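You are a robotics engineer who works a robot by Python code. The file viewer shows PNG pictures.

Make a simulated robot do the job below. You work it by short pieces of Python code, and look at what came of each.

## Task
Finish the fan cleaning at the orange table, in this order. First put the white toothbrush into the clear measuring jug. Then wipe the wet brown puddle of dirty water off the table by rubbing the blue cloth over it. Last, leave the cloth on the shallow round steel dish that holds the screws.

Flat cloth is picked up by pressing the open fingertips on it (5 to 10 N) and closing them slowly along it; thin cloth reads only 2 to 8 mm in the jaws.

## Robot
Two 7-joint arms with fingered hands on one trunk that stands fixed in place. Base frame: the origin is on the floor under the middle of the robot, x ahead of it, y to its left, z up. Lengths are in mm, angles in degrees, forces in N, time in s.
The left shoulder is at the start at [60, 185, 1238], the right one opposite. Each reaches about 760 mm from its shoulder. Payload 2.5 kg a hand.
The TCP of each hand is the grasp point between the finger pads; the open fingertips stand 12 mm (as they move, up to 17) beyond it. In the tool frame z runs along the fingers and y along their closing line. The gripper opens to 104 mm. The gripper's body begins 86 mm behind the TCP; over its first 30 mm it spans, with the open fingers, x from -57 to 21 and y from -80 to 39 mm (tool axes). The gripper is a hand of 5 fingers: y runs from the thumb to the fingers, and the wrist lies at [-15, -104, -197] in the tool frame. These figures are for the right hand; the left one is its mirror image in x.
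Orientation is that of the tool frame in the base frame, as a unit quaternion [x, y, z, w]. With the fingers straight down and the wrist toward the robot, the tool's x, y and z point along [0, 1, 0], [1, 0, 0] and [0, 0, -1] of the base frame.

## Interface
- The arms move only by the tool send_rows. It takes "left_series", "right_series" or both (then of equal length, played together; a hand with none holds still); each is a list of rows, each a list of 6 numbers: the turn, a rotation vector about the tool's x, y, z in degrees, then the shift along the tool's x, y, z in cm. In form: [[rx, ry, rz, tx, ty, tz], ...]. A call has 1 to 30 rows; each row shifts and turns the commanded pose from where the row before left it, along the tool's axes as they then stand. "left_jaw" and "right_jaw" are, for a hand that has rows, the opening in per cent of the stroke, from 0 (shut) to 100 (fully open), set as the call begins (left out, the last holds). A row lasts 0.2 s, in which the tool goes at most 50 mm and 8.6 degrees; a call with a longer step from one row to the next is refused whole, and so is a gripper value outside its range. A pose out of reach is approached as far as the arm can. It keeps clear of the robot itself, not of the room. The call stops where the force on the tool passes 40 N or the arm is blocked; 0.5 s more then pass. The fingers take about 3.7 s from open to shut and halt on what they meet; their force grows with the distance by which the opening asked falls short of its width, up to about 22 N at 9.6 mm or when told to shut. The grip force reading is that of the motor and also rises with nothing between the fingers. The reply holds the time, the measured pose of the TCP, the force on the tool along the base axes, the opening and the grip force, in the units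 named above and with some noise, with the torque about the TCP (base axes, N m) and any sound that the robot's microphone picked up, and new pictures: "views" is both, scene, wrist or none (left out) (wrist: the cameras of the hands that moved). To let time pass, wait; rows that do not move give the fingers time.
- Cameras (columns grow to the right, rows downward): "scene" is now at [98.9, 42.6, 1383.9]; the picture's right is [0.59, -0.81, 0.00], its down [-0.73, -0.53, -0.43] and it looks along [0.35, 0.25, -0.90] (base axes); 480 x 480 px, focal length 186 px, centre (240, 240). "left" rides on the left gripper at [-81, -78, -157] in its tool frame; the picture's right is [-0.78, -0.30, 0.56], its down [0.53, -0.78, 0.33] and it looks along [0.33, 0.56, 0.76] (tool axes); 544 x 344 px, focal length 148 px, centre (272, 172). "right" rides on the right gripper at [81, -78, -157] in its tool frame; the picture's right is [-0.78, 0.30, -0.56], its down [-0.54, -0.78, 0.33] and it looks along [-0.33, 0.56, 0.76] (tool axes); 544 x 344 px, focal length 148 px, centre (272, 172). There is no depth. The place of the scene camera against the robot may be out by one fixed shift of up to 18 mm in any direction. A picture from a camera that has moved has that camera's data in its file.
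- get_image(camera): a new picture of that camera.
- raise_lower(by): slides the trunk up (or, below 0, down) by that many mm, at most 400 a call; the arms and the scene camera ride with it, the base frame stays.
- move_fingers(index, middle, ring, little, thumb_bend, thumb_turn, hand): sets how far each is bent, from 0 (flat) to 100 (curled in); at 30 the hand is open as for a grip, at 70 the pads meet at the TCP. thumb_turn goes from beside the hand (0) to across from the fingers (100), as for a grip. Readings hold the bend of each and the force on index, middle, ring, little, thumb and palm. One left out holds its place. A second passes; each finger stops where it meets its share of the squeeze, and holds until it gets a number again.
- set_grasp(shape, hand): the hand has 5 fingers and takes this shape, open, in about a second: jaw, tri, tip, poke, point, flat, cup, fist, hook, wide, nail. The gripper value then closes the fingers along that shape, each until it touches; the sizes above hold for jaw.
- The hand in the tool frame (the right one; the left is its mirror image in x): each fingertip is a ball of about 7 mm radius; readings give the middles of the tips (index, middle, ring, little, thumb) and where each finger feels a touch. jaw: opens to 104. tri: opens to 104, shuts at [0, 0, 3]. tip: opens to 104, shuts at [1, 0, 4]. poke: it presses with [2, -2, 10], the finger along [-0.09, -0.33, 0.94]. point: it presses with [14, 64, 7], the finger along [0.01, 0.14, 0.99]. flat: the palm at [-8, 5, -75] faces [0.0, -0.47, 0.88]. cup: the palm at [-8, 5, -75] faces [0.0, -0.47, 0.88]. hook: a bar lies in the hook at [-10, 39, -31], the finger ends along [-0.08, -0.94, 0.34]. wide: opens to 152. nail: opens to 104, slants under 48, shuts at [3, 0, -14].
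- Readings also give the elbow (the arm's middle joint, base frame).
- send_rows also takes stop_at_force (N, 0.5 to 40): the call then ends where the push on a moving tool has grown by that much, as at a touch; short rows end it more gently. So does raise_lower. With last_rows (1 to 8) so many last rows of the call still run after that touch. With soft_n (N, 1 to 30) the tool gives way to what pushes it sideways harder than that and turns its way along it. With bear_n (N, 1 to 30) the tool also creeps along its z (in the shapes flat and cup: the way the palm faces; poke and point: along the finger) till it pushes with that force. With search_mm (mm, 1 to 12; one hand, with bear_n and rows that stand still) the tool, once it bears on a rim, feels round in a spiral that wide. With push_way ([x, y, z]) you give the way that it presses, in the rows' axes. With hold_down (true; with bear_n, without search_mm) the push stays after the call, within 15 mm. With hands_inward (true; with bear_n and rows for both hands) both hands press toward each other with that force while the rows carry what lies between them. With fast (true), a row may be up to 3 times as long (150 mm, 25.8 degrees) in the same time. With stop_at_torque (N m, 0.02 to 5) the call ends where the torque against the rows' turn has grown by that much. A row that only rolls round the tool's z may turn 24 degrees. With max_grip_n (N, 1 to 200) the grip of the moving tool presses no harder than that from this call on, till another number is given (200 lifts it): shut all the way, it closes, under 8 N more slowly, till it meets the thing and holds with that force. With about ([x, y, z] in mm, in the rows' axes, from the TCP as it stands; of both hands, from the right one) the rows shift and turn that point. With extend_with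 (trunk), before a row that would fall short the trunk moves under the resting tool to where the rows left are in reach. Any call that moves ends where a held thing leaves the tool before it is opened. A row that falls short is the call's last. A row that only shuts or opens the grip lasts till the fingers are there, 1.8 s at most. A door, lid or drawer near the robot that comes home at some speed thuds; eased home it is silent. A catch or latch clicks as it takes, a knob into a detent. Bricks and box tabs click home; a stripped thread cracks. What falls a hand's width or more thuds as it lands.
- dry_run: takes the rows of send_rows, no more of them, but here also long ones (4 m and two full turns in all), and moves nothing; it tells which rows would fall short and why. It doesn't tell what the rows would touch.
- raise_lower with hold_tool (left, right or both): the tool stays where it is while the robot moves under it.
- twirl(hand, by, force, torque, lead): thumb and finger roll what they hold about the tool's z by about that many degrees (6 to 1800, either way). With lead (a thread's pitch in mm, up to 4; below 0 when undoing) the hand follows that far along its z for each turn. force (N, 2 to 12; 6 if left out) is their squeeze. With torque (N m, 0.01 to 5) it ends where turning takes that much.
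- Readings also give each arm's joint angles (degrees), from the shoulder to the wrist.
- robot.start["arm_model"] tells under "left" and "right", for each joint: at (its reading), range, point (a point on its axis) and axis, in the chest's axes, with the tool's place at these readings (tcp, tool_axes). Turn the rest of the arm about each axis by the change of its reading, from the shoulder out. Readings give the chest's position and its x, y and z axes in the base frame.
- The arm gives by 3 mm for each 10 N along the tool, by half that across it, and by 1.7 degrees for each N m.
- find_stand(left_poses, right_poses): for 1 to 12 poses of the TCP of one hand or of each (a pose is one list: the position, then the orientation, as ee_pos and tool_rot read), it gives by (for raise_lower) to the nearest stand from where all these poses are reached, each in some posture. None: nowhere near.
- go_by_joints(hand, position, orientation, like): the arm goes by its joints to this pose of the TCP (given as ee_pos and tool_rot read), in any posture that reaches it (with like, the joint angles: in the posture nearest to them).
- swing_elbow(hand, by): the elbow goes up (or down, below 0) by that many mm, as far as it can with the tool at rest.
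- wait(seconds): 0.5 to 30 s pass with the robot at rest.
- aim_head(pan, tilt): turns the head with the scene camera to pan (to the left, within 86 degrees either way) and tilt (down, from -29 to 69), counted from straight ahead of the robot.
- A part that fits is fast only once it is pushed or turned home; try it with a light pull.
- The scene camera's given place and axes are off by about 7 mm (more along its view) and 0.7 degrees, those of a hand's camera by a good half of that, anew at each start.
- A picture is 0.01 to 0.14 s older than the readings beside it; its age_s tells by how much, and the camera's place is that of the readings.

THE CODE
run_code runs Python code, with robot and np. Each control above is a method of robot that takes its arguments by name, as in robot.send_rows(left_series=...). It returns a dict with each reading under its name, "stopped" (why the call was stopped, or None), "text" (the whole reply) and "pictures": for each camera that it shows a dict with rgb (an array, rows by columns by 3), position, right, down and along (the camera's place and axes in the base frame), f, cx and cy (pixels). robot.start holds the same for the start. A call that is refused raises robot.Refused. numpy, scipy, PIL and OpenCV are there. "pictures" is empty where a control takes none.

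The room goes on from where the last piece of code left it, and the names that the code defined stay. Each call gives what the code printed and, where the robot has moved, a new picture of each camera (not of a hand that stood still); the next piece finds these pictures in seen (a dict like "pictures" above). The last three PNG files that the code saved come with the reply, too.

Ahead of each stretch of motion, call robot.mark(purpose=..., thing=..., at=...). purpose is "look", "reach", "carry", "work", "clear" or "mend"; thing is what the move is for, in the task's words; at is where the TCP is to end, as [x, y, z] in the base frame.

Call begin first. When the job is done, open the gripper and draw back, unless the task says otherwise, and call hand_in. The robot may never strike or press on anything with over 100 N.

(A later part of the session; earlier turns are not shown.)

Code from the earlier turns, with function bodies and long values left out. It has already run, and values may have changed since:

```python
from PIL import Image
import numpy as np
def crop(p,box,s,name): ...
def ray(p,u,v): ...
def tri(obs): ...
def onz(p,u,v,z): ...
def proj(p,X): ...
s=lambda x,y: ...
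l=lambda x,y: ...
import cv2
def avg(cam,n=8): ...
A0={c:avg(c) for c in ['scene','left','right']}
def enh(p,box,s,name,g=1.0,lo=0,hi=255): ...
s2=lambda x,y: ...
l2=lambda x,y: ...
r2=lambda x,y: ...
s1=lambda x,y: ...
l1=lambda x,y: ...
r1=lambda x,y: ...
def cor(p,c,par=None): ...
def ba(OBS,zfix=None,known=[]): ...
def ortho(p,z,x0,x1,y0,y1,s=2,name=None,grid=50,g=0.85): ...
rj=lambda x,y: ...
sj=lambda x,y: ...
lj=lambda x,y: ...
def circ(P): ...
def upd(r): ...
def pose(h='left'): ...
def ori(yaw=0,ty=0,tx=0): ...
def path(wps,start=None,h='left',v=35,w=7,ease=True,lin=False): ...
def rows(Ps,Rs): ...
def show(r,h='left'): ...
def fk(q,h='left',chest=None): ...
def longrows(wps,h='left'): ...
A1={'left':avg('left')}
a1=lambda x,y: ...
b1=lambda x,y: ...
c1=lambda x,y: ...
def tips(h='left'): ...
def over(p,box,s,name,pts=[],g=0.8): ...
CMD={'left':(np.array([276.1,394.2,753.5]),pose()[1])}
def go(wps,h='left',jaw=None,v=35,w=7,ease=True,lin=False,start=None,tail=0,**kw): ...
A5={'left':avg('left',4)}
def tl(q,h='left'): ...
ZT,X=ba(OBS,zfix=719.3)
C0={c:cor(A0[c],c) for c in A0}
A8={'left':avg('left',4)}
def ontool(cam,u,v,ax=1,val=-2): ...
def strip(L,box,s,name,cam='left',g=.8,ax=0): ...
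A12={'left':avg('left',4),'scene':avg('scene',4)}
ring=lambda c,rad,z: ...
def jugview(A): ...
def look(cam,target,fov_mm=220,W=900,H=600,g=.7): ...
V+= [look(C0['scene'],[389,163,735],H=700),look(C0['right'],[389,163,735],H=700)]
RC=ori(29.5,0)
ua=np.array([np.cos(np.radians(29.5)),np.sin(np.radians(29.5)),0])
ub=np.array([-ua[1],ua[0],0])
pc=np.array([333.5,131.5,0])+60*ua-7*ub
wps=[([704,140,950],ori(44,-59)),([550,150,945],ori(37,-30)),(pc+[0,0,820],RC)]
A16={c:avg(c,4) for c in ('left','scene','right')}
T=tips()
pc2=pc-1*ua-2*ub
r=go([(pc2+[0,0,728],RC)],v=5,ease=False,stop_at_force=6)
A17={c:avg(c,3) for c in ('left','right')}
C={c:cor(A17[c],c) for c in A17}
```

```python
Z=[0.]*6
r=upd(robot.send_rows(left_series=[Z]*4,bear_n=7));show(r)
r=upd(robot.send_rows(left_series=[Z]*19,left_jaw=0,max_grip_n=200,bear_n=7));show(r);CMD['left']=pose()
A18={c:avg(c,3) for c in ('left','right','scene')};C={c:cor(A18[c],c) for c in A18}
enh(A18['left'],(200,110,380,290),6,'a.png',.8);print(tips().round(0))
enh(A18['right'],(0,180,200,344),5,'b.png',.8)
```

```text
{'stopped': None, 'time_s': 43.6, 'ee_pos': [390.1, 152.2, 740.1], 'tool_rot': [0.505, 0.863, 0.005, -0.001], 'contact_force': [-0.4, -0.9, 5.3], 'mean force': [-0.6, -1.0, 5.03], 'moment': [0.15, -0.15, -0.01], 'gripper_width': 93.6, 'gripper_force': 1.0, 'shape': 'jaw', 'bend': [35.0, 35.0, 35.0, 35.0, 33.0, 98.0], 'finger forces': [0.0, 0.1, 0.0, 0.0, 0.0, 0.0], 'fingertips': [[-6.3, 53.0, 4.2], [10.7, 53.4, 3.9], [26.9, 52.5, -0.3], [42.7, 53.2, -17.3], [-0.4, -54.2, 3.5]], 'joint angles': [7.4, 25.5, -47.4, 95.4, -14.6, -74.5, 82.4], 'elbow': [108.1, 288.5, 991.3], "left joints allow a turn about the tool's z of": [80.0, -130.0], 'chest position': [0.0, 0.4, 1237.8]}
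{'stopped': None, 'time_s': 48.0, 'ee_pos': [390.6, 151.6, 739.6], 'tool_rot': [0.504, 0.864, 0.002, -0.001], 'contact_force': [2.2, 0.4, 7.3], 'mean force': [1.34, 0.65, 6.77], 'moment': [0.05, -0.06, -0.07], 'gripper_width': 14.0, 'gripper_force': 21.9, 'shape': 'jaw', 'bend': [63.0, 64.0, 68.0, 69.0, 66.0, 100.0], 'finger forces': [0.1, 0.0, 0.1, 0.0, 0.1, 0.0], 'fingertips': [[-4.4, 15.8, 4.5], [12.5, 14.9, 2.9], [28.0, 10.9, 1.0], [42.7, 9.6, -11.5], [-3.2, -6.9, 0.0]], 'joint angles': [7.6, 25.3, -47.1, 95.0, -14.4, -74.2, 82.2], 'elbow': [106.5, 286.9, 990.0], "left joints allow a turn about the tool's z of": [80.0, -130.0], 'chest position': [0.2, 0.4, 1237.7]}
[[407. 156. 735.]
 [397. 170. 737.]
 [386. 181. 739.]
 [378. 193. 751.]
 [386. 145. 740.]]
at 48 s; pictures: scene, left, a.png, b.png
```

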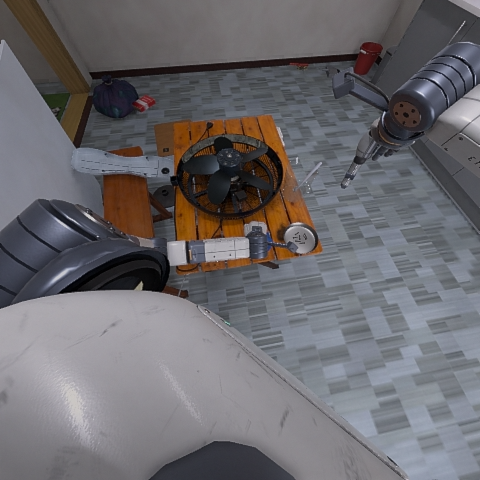

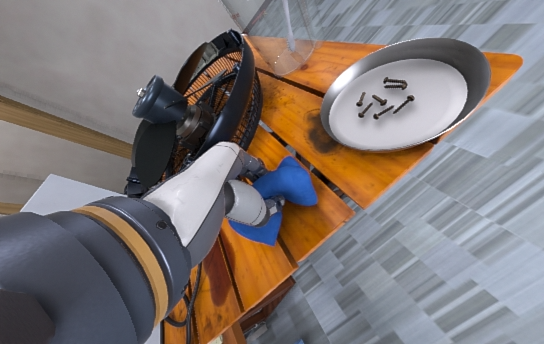

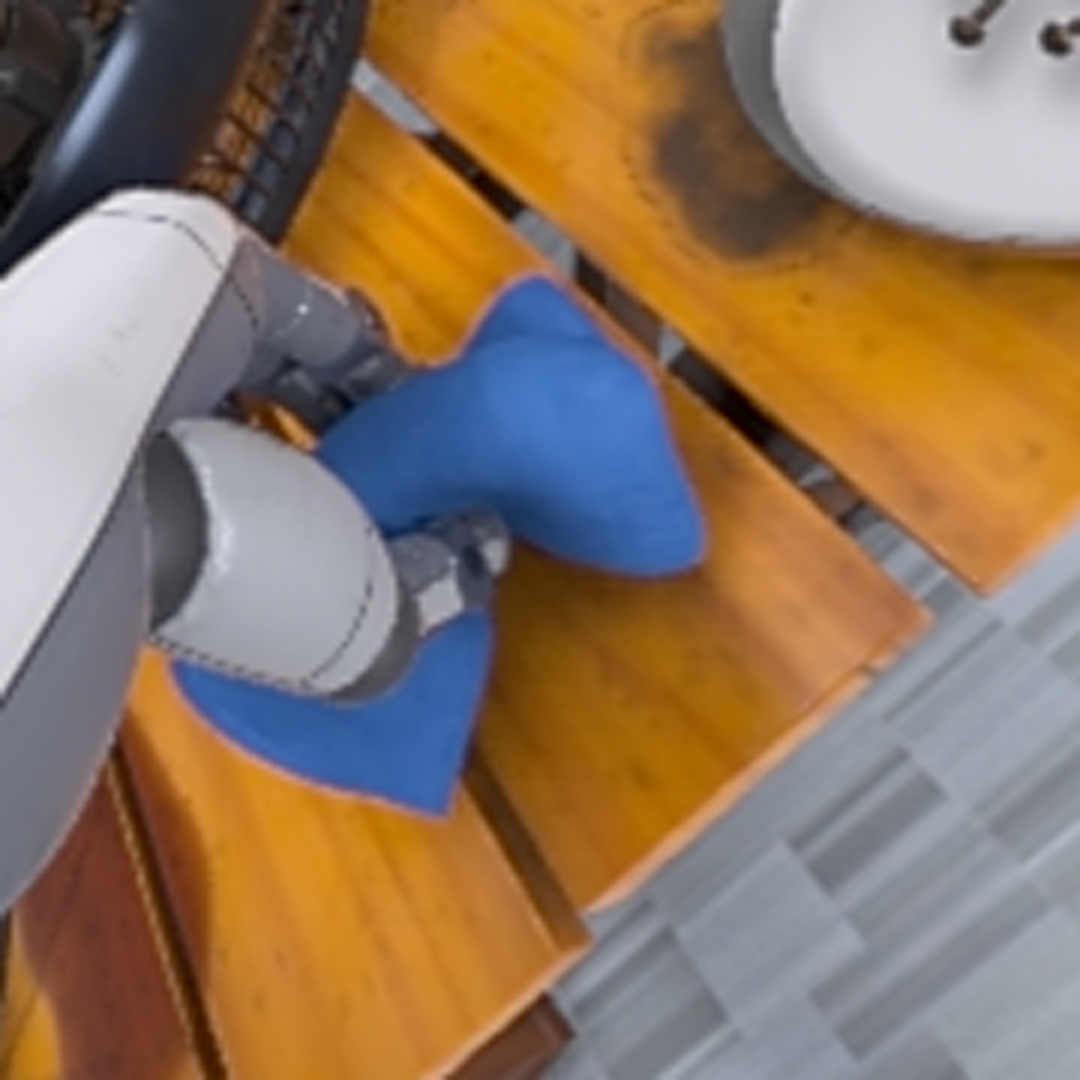

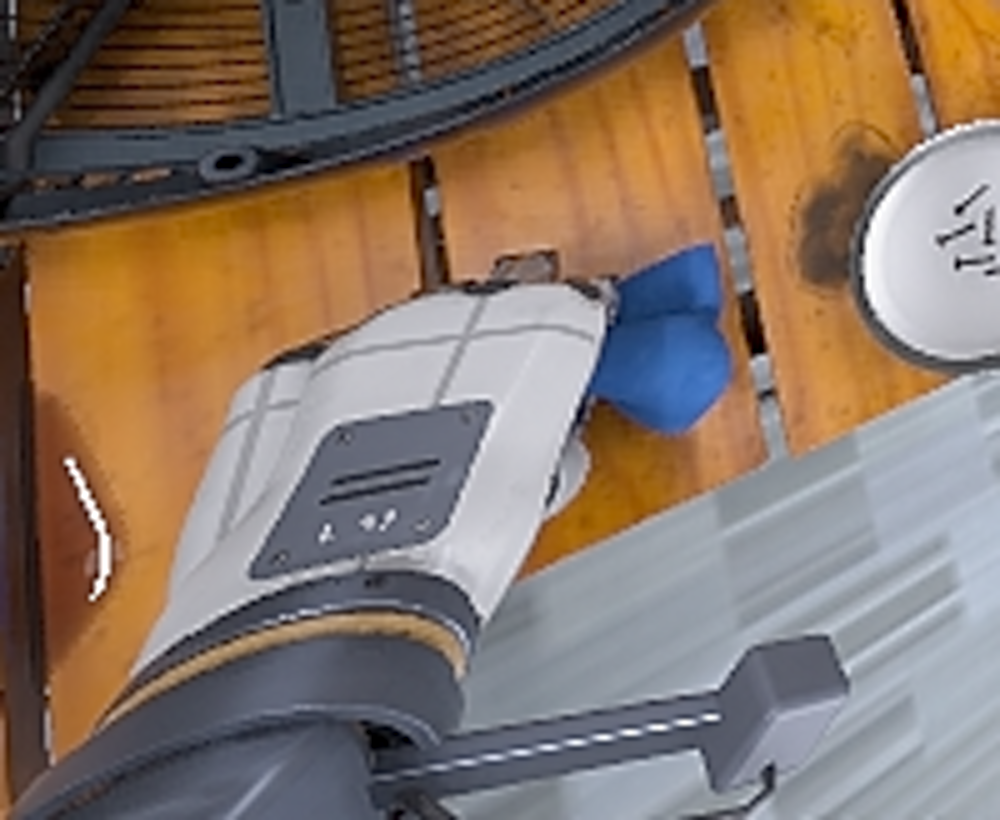

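```python
cl1=cor(A1['left'],'left')
PUD=np.array([onz(cl1,265+x/6,90+y/6,ZT) for x,y in [(365,310),(385,270),(430,232),(490,190),(550,145),(600,127),(680,122),(730,145),(780,175),(815,205),(823,240),(800,295),(750,328),(650,345),(600,365),(560,395),(480,405),(400,385),(372,355)]])
CORD=np.array([onz(cl1,265+x/6,90+y/6,ZT+3) for x,y in [(265,353),(400,402),(550,430),(700,460),(850,492),(950,522)]])
print(PUD[:,:2].round(0).tolist());print(CORD[:,:2].round(0).tolist())
RW=ori(15,0);wa=np.array([np.cos(np.radians(15)),np.sin(np.radians(15)),0]);wb=np.array([-wa[1],wa[0],0])
print('a',(PUD@wa).round(0),'b',(PUD@wb).round(0),'cord b',(CORD@wb).round(0))
W=lambda a,b,z:a*wa+b*wb+[0,0,z]
FAN=np.array([575,423.])
HP=np.array([[-24,45,-70],[10,48,-70],[35,42,-70],[58,32,-80],[-10,50,-25],[12,52,-25]])
for a,b in [(385,175),(385,195),(380,210)]:
    print(a,b,W(a,b,740).round(0),(np.linalg.norm((W(a,b,740)+RW.apply(HP))[:,:2]-FAN,axis=1)-226).round(0))
print(robot.dry_run(left_series=longrows([(W(400,170,750),RW),(W(280,170,738),RW),(W(280,200,738),RW),(W(385,200,738),RW),(W(300,140,738),RW)]))['text'])
```

```text
[[340.0, 296.0], [340.0, 282.0], [332.0, 267.0], [320.0, 250.0], [310.0, 235.0], [299.0, 228.0], [280.0, 223.0], [266.0, 226.0], [253.0, 230.0], [242.0, 234.0], [237.0, 241.0], [234.0, 253.0], [239.0, 263.0], [256.0, 274.0], [264.0, 283.0], [269.0, 294.0], [287.0, 306.0], [314.0, 312.0], [329.0, 307.0]]
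[[368.0, 324.0], [309.0, 316.0], [264.0, 303.0], [230.0, 294.0], [203.0, 287.0], [187.0, 285.0]]
a [405. 402. 389. 374. 360. 348. 329. 316. 303. 295. 291. 292. 299. 318.
 328. 336. 357. 384. 397.] b [198. 184. 172. 159. 147. 143. 143. 149. 157. 164. 171. 184. 192. 199.
 205. 215. 221. 220. 212.] cord b [217. 225. 224. 225. 225. 227.]
385 175 [327. 269. 740.] [33. 18. 17. 23. 23. 13.]
385 195 [321. 288. 740.] [25. 12. 14. 22. 16.  8.]
380 210 [313. 301. 740.] [25. 14. 17. 27. 16. 10.]
every row is in reach
left fingertips at the last pose, as now bent (base frame): [[268.0, 214.0, 731.0], [263.0, 230.0, 732.0], [254.0, 244.0, 734.0], [250.0, 259.0, 747.0], [246.0, 210.0, 735.0]]
at 48 s; pictures: scene
```

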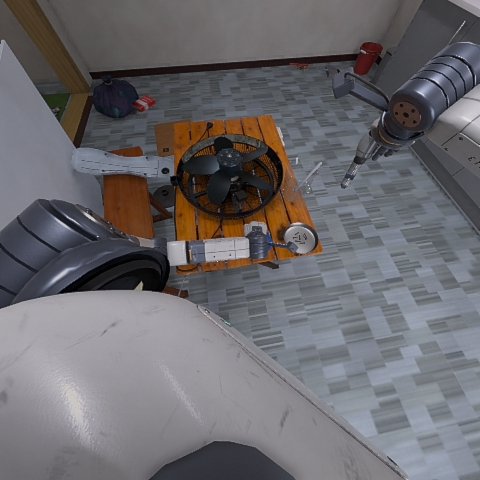

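```python
robot.mark(purpose='carry',thing='blue cloth',at=W(388,160,741).round(0).tolist())
r=go([([384,162,760],ori(28)),([345,235,760],ori(18)),(W(388,160,742),RW)],v=16,w=4)
A19={c:avg(c,2) for c in ('left',)}
robot.mark(purpose='work',thing='wet brown puddle of dirty water',at=W(282,160,739).round(0).tolist())
r=upd(robot.send_rows(left_series=[Z]*3+rows(*path([(W(282,160,742),RW)],start=CMD['left'],v=12)),bear_n=5));show(r);CMD['left']=pose()
A20={c:avg(c,3) for c in ('left','right','scene')};C={c:cor(A20[c],c) for c in A20}
strip([A19,A20],(190,110,380,290),4,'a.png',ax=1)
ortho(C['left'],ZT,180,420,150,380,4,'b.png',grid=50)
ortho(C['scene'],ZT,180,420,150,380,4,'c.png',grid=50)
```

```text
{'stopped': None, 'time_s': 50.7, 'ee_pos': [333.7, 256.2, 739.5], 'tool_rot': [0.61, 0.793, -0.003, 0.001], 'contact_force': [0.1, -3.1, 5.6], 'moment': [0.01, -0.02, -0.04], 'gripper_width': 12.0, 'gripper_force': 22.0, 'shape': 'jaw', 'bend': [63.0, 65.0, 70.0, 70.0, 66.0, 100.0], 'finger forces': [0.0, 0.1, 0.0, 0.0, 0.0, 0.1], 'fingertips': [[-5.6, 16.2, 4.6], [11.1, 12.8, 3.5], [27.5, 8.3, 0.4], [40.6, 8.5, -12.1], [-4.3, -7.3, 1.9]], 'joint angles': [-6.5, 52.9, -42.9, 106.4, -7.0, -50.8, 80.8], 'elbow': [54.9, 392.1, 1064.1], "left joints allow a turn about the tool's z of": [50.0, -200.0], 'chest position': [0.2, 0.3, 1238.0]}
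{'stopped': None, 'time_s': 54.1, 'ee_pos': [230.9, 229.0, 740.6], 'tool_rot': [0.609, 0.793, 0.001, 0.0], 'contact_force': [2.8, 0.3, 4.4], 'moment': [0.02, -0.07, -0.03], 'gripper_width': 11.9, 'gripper_force': 21.4, 'shape': 'jaw', 'bend': [63.0, 65.0, 70.0, 70.0, 66.0, 100.0], 'finger forces': [0.0, 0.0, 0.0, 0.0, 0.0, 0.0], 'fingertips': [[-5.9, 16.5, 4.8], [11.5, 13.8, 4.1], [27.5, 8.3, 0.4], [40.6, 8.5, -12.1], [-4.3, -7.3, 1.9]], 'joint angles': [-26.6, 53.6, -41.8, 117.4, -27.5, -55.9, 93.4], 'elbow': [-4.3, 395.7, 1079.1], "left joints allow a turn about the tool's z of": [320.0, -120.0], 'chest position': [0.5, 0.5, 1238.0]}
at 56 s; pictures: scene, left, a.png, b.png, c.png
```

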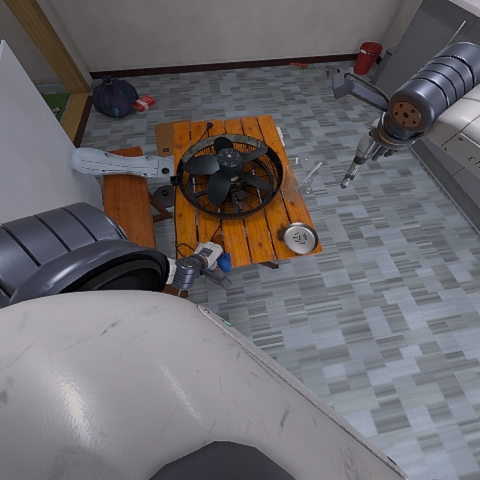

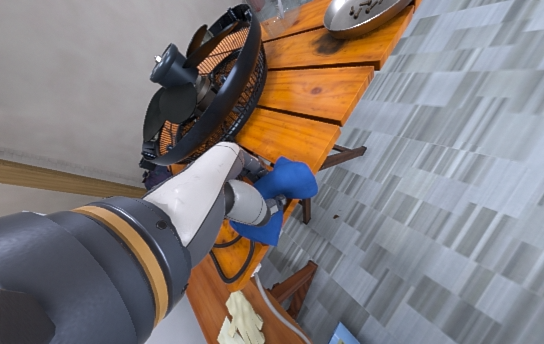

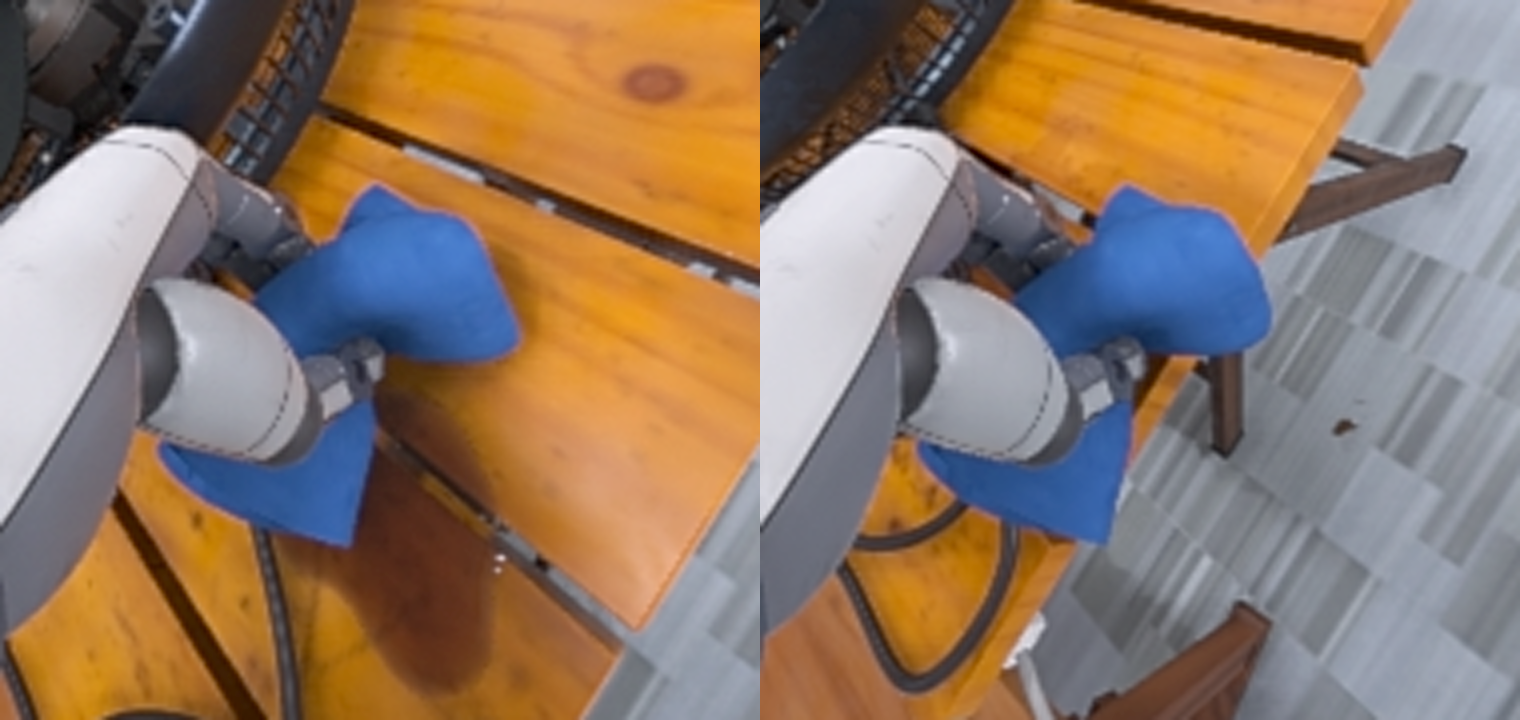

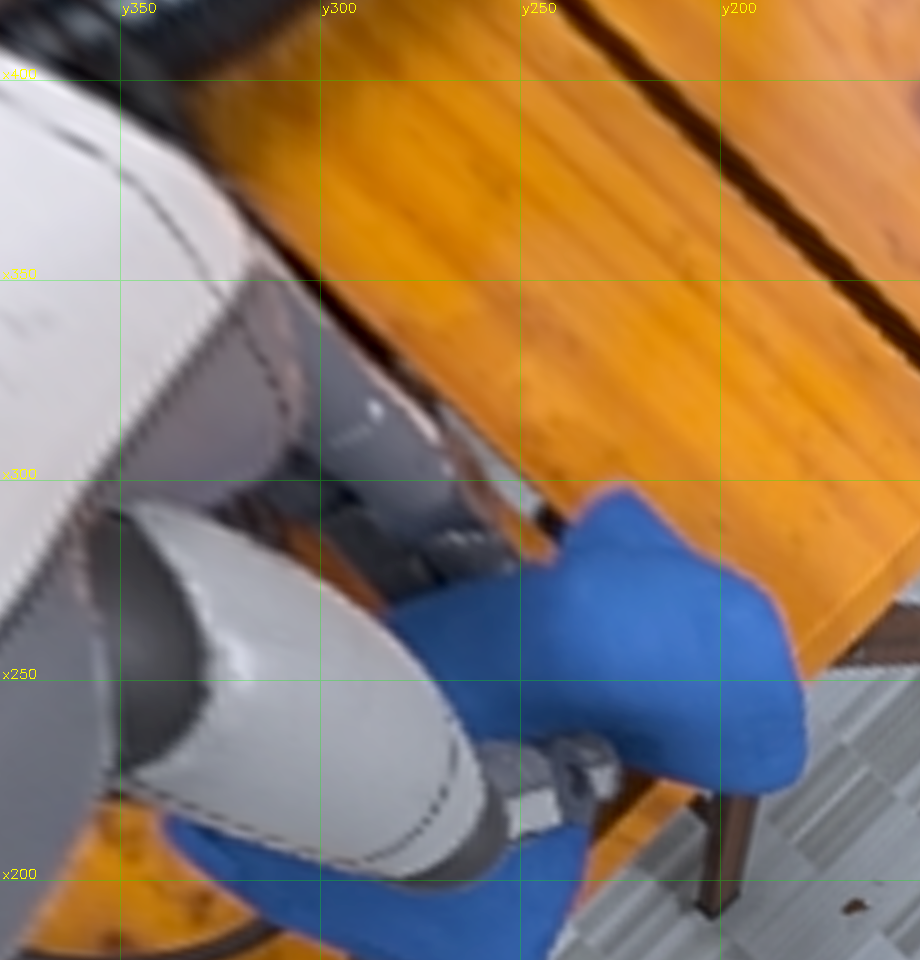

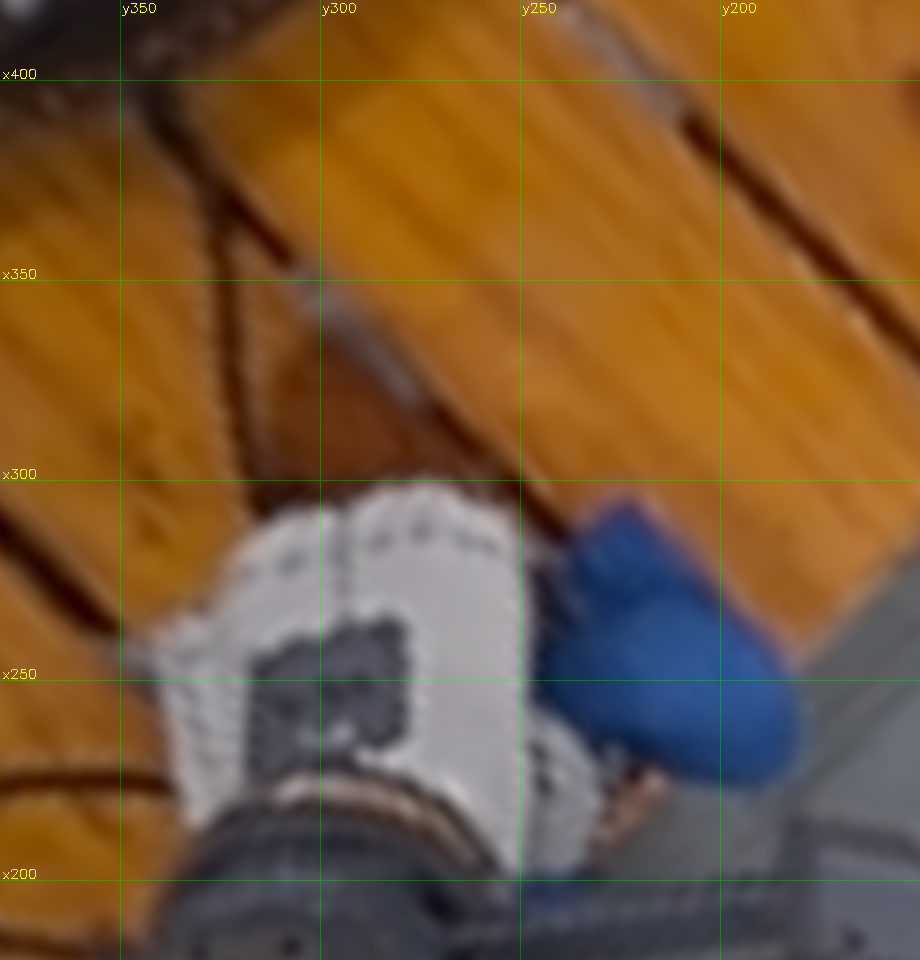

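```python
sp=onz(C['left'],335.8,216.8,0);print('speck on floor',sp)
ims=[look(cor(q['left'],'left'),sp,fov_mm=500,W=450,H=450,g=1)['rgb'] for q in (A0,A16,A20)]
Image.fromarray(np.hstack(ims)).save('a.png')
z=pose()[0][2]
robot.mark(purpose='work',thing='wet brown puddle of dirty water',at=W(290,172,739).round(0).tolist())
wps=[(W(296,177,z),RW),(W(380,180,z),RW),(W(387,188,z),RW),(W(378,197,z),RW),(W(330,197,z),RW),(W(290,172,z),RW)]
r=go(wps,v=12,bear_n=5)
A21={c:avg(c,3) for c in ('left','scene')};C={c:cor(A21[c],c) for c in A21}
ortho(C['scene'],ZT,180,420,150,380,4,'c.png',grid=50)
```

```text
speck on floor [284.8 296.3   0. ]
{'stopped': None, 'time_s': 60.6, 'ee_pos': [235.6, 243.2, 739.3], 'tool_rot': [0.608, 0.794, 0.001, -0.001], 'contact_force': [1.8, 2.8, 4.1], 'moment': [0.04, -0.09, 0.02], 'gripper_width': 11.8, 'gripper_force': 22.2, 'shape': 'jaw', 'bend': [63.0, 65.0, 70.0, 70.0, 66.0, 100.0], 'finger forces': [0.1, 0.0, 0.0, 0.0, 0.1, 0.0], 'fingertips': [[-5.9, 15.5, 4.6], [11.5, 13.8, 4.1], [27.5, 8.3, 0.4], [40.6, 8.5, -12.1], [-4.3, -7.3, 1.9]], 'joint angles': [-28.9, 53.9, -37.4, 116.8, -25.8, -53.2, 91.7], 'elbow': [-6.8, 396.7, 1082.4], "left joints allow a turn about the tool's z of": [320.0, -120.0], 'chest position': [0.4, 0.6, 1238.0]}
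at 61 s; pictures: scene, left, a.png, c.png
```

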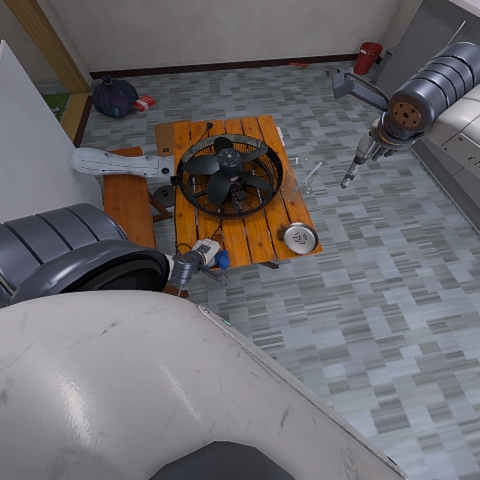

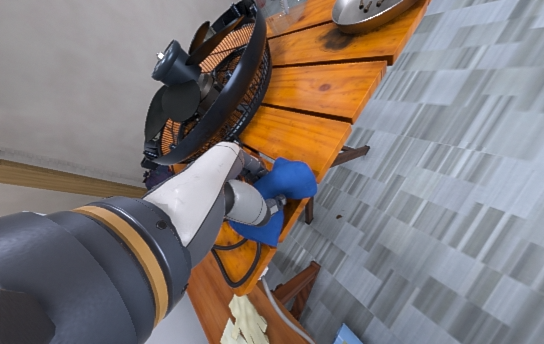

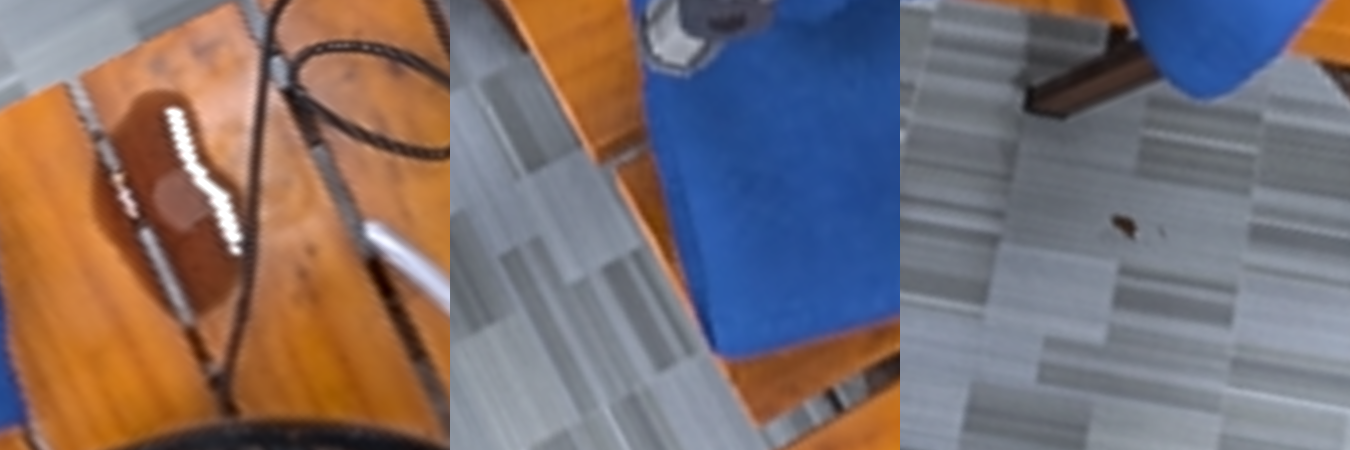

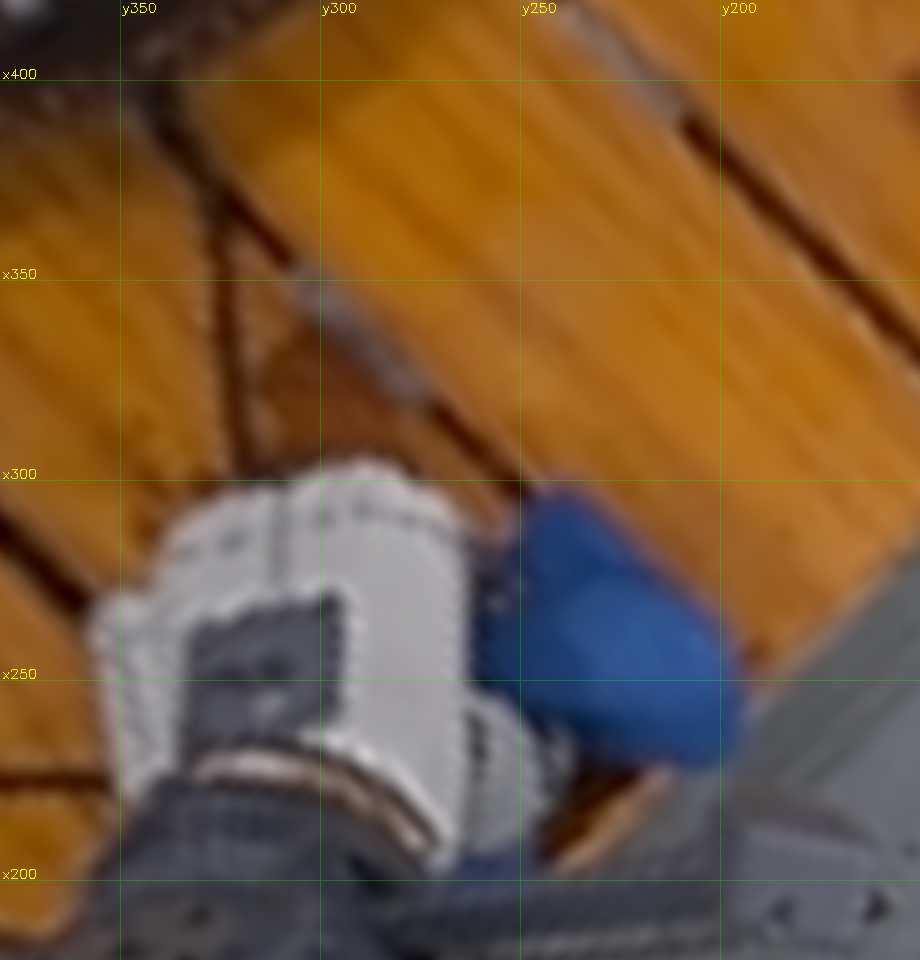

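```python
z=pose()[0][2];RW2=ori(15,0,-6)
print((np.linalg.norm((W(388,213,740)+RW2.apply(HP))[:,:2]-FAN,axis=1)-226).round(0))
robot.mark(purpose='work',thing='wet brown puddle of dirty water',at=W(300,192,739).round(0).tolist())
wps=[(W(325,205,z),RW2),(W(388,211,z),RW2),(W(338,216,z),RW2),(W(386,215,z),RW2),(W(330,208,z),RW2),(W(298,190,z),RW2)]
rr=rows(*path(wps,start=CMD['left'],v=12));print(len(rr),robot.dry_run(left_series=rr)['text'][:200])
r=go(wps,v=12,bear_n=5)
A22={c:avg(c,4) for c in ('left','scene')};C={c:cor(A22[c],c) for c in A22}
ortho(C['scene'],ZT,180,420,150,380,4,'c.png',grid=50)
ims=[look(cor(q['left'],'left'),sp,fov_mm=400,W=450,H=450,g=1)['rgb'] for q in (A20,A21,A22)]
Image.fromarray(np.hstack(ims)).save('a.png')
```

```text
[24. 13. 17. 28. 11.  4.]
28 every row is in reach
left fingertips at the last pose, as now bent (base frame): [[253.0, 256.0, 735.0], [248.0, 272.0, 735.0], [237.0, 286.0, 739.0], [233.0, 301.0, 751.0], [231.0, 252.0, 737.0]]
{'stopped': None, 'time_s': 66.6, 'ee_pos': [239.6, 260.5, 738.0], 'tool_rot': [0.609, 0.792, 0.043, 0.031], 'contact_force': [2.6, 3.5, 5.7], 'moment': [0.1, -0.04, -0.03], 'gripper_width': 11.9, 'gripper_force': 22.0, 'shape': 'jaw', 'bend': [62.0, 65.0, 69.0, 70.0, 66.0, 100.0], 'finger forces': [0.1, 0.0, 0.0, 0.0, 0.1, 0.0], 'fingertips': [[-5.4, 15.8, 4.6], [11.5, 13.8, 4.1], [28.7, 8.4, -0.1], [40.6, 8.5, -12.1], [-4.9, -7.1, -0.4]], 'joint angles': [-35.9, 50.5, -30.2, 113.2, -37.4, -47.2, 96.1], 'elbow': [-29.7, 386.9, 1080.9], "left joints allow a turn about the tool's z of": [310.0, -120.0], 'chest position': [0.4, 0.5, 1237.9]}
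at 67 s; pictures: scene, left, c.png, a.png
```

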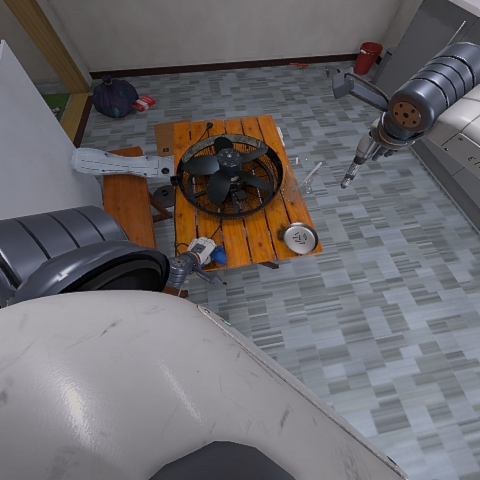

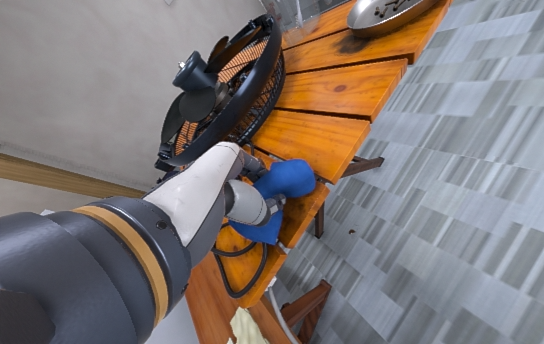

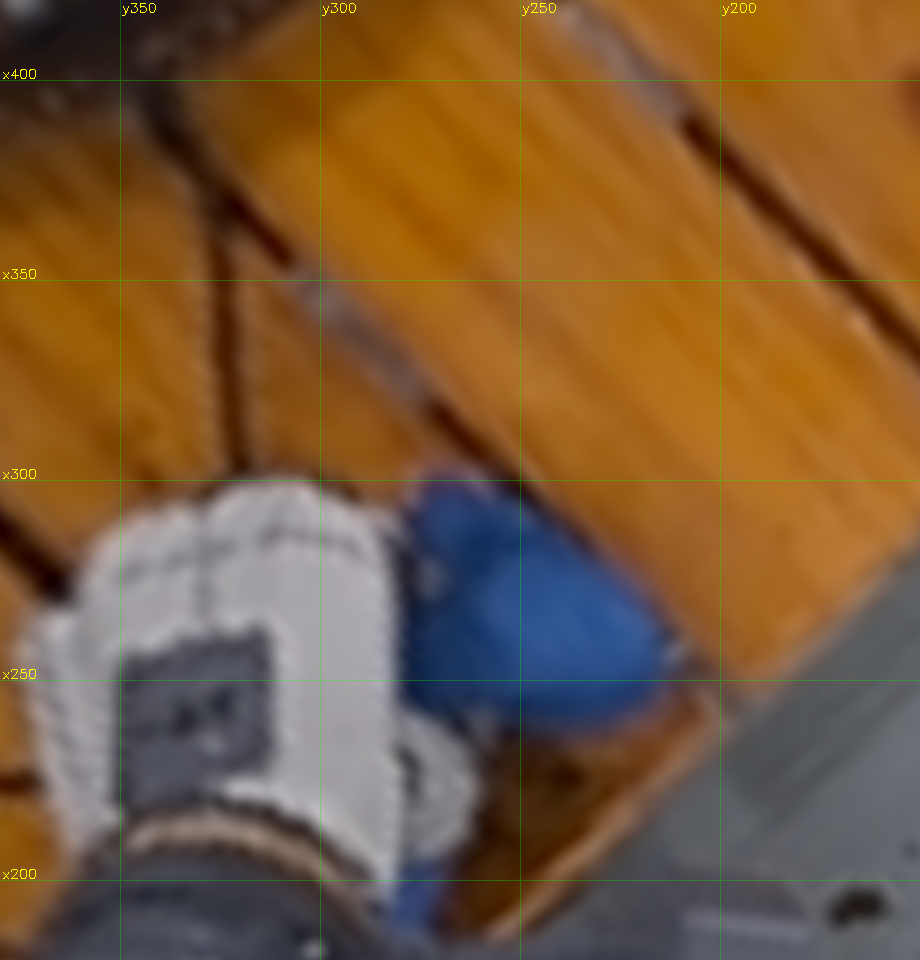

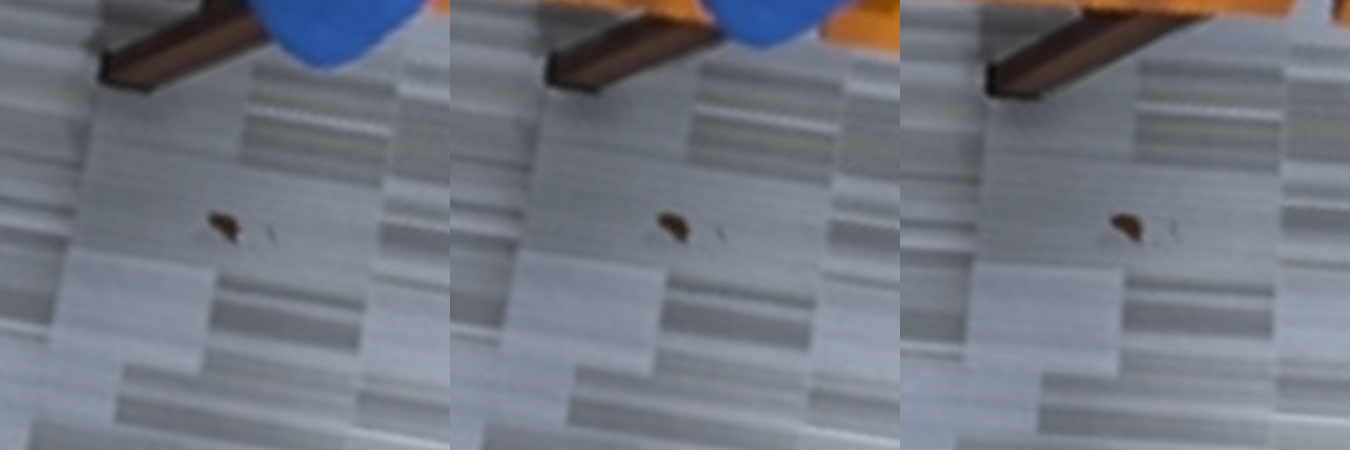

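```python
c17=cor(A17['left'],'left');c16=cor(A16['left'],'left')
ims=[ortho(c,746,420,600,-60,120,3,grid=20) for c in (c17,c16,C0['right'],C0['scene'])]
Image.fromarray(np.vstack([np.hstack(ims[:2]),np.hstack(ims[2:])])).save('a.png')
def camat(p,R):
    p0,Rp=pose();c=C['left'];D=R*Rp.inv();q=dict(c)
    q['position']=np.array(p)+D.apply(c['position']-p0)
    for k in('right','down','along'):q[k]=D.apply(c[k])
    return q
for p_,y_ in (([385,180,790],15),([385,180,790],8)):
    uv=proj(camat(p_,ori(y_)),PUD);print(uv.min(0),uv.max(0))
over(A22['left'],(150,120,400,344),4,'b.png',[(camat([385,180,790],ori(12)),PUD,0,(0,255,0))])
```

```text
[240.17368953 239.73816982] [282.84500509 317.33004602]
[243.95197303 246.70159054] [291.67377716 326.86317792]
at 67 s; pictures: a.png, b.png
```

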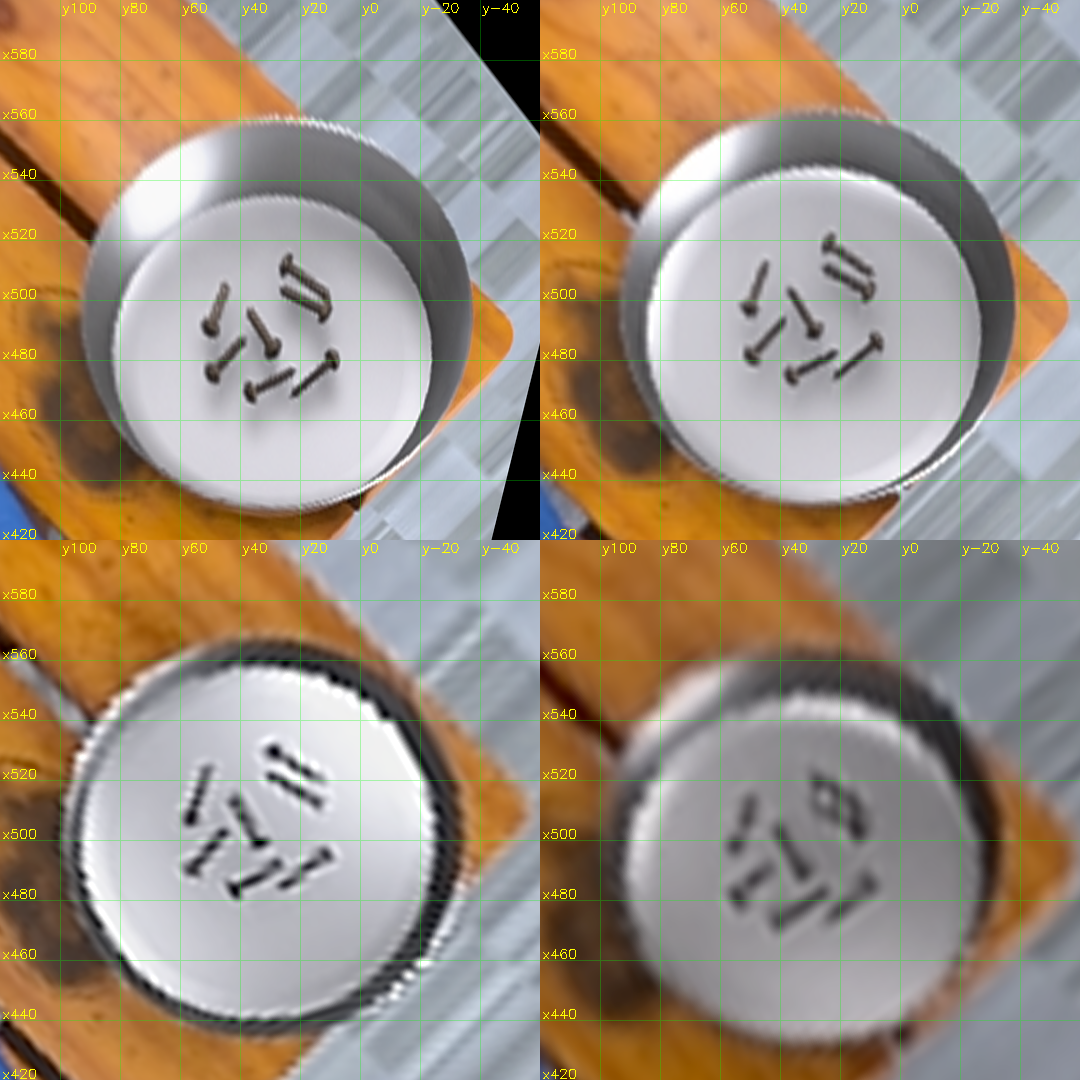

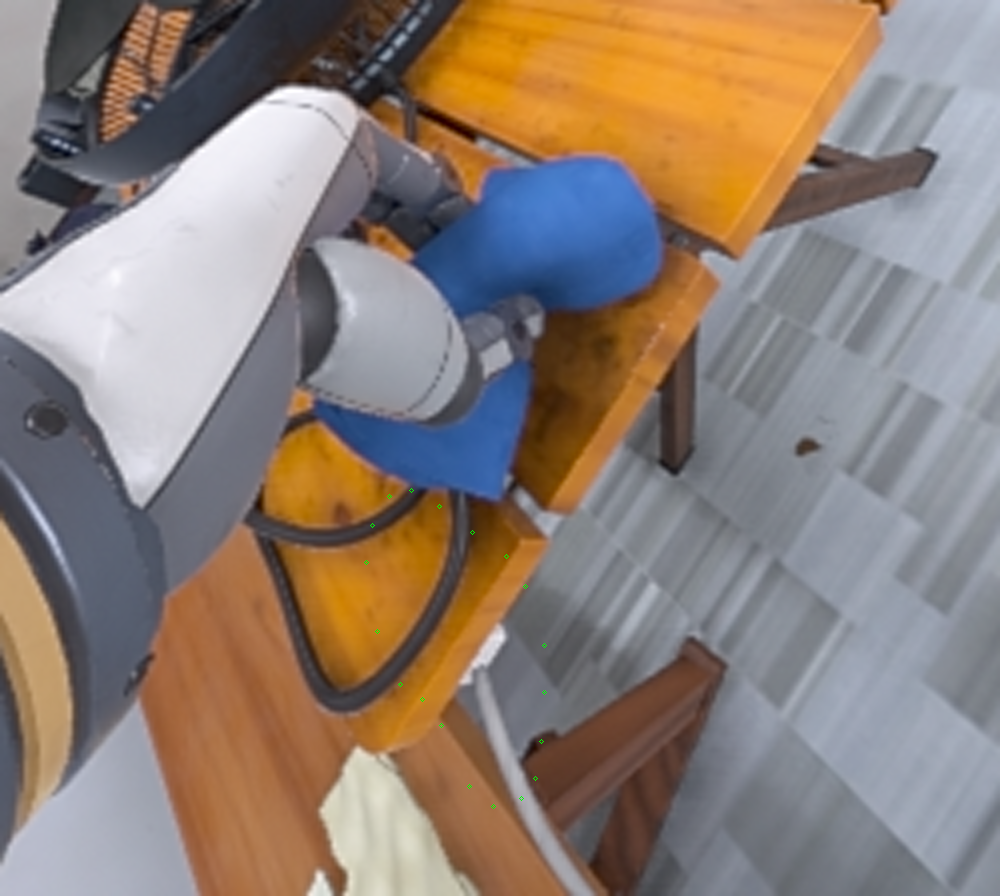

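```python
z=pose()[0][2]
robot.mark(purpose='work',thing='wet brown puddle of dirty water',at=W(365,165,739).round(0).tolist())
r=go([(W(335,186,z),ori(15,0,-4)),(W(365,165,z),ori(15,0,-2))],v=12,bear_n=5)
robot.mark(purpose='carry',thing='blue cloth',at=[497,28,756])
r=go([([322,240,772],ori(14,0,-1)),([385,175,795],ori(10))],v=24)
A23={c:avg(c,6) for c in ('left','scene','right')};C={c:cor(A23[c],c) for c in A23}
ims=[ortho(c,ZT,180,380,190,350,4,grid=0) for c in (cl1,C['left'],C['scene'])]
Image.fromarray(np.hstack(ims)).save('a.png')
over(A23['left'],(190,140,340,344),5,'b.png',[(C['left'],PUD,0,(0,255,0))])
```

```text
{'stopped': None, 'time_s': 68.8, 'ee_pos': [307.5, 253.5, 738.9], 'tool_rot': [0.608, 0.794, 0.01, 0.007], 'contact_force': [-2.5, 1.3, 4.5], 'moment': [0.05, -0.01, -0.01], 'gripper_width': 11.9, 'gripper_force': 21.7, 'shape': 'jaw', 'bend': [63.0, 65.0, 70.0, 70.0, 66.0, 100.0], 'finger forces': [0.0, 0.1, 0.1, 0.0, 0.0, 0.1], 'fingertips': [[-5.4, 15.8, 4.6], [10.4, 13.4, 4.1], [26.9, 6.9, -0.6], [40.6, 8.5, -12.1], [-4.9, -7.1, -0.4]], 'joint angles': [-17.9, 49.5, -34.3, 109.5, -14.6, -50.2, 80.1], 'elbow': [19.7, 383.1, 1059.7], "left joints allow a turn about the tool's z of": [50.0, -150.0], 'chest position': [0.2, 0.5, 1238.0]}
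{'stopped': None, 'time_s': 70.8, 'ee_pos': [386.7, 173.3, 793.0], 'tool_rot': [0.643, 0.766, -0.002, 0.002], 'contact_force': [0.4, 0.1, -0.1], 'moment': [-0.04, -0.04, -0.01], 'gripper_width': 11.8, 'gripper_force': 22.3, 'shape': 'jaw', 'bend': [63.0, 65.0, 70.0, 70.0, 66.0, 99.0], 'finger forces': [0.1, 0.1, 0.0, 0.0, 0.0, 0.0], 'fingertips': [[-5.4, 15.8, 4.6], [10.4, 13.4, 4.1], [26.7, 7.6, 0.3], [40.6, 8.5, -12.1], [-5.8, -7.7, 1.3]], 'joint angles': [3.0, 38.7, -40.0, 111.5, -1.1, -66.7, 61.8], 'elbow': [84.9, 342.1, 1021.4], "left joints allow a turn about the tool's z of": [60.0, -90.0], 'chest position': [0.5, 0.6, 1238.0]}
at 71 s; pictures: scene, left, a.png, b.png
```

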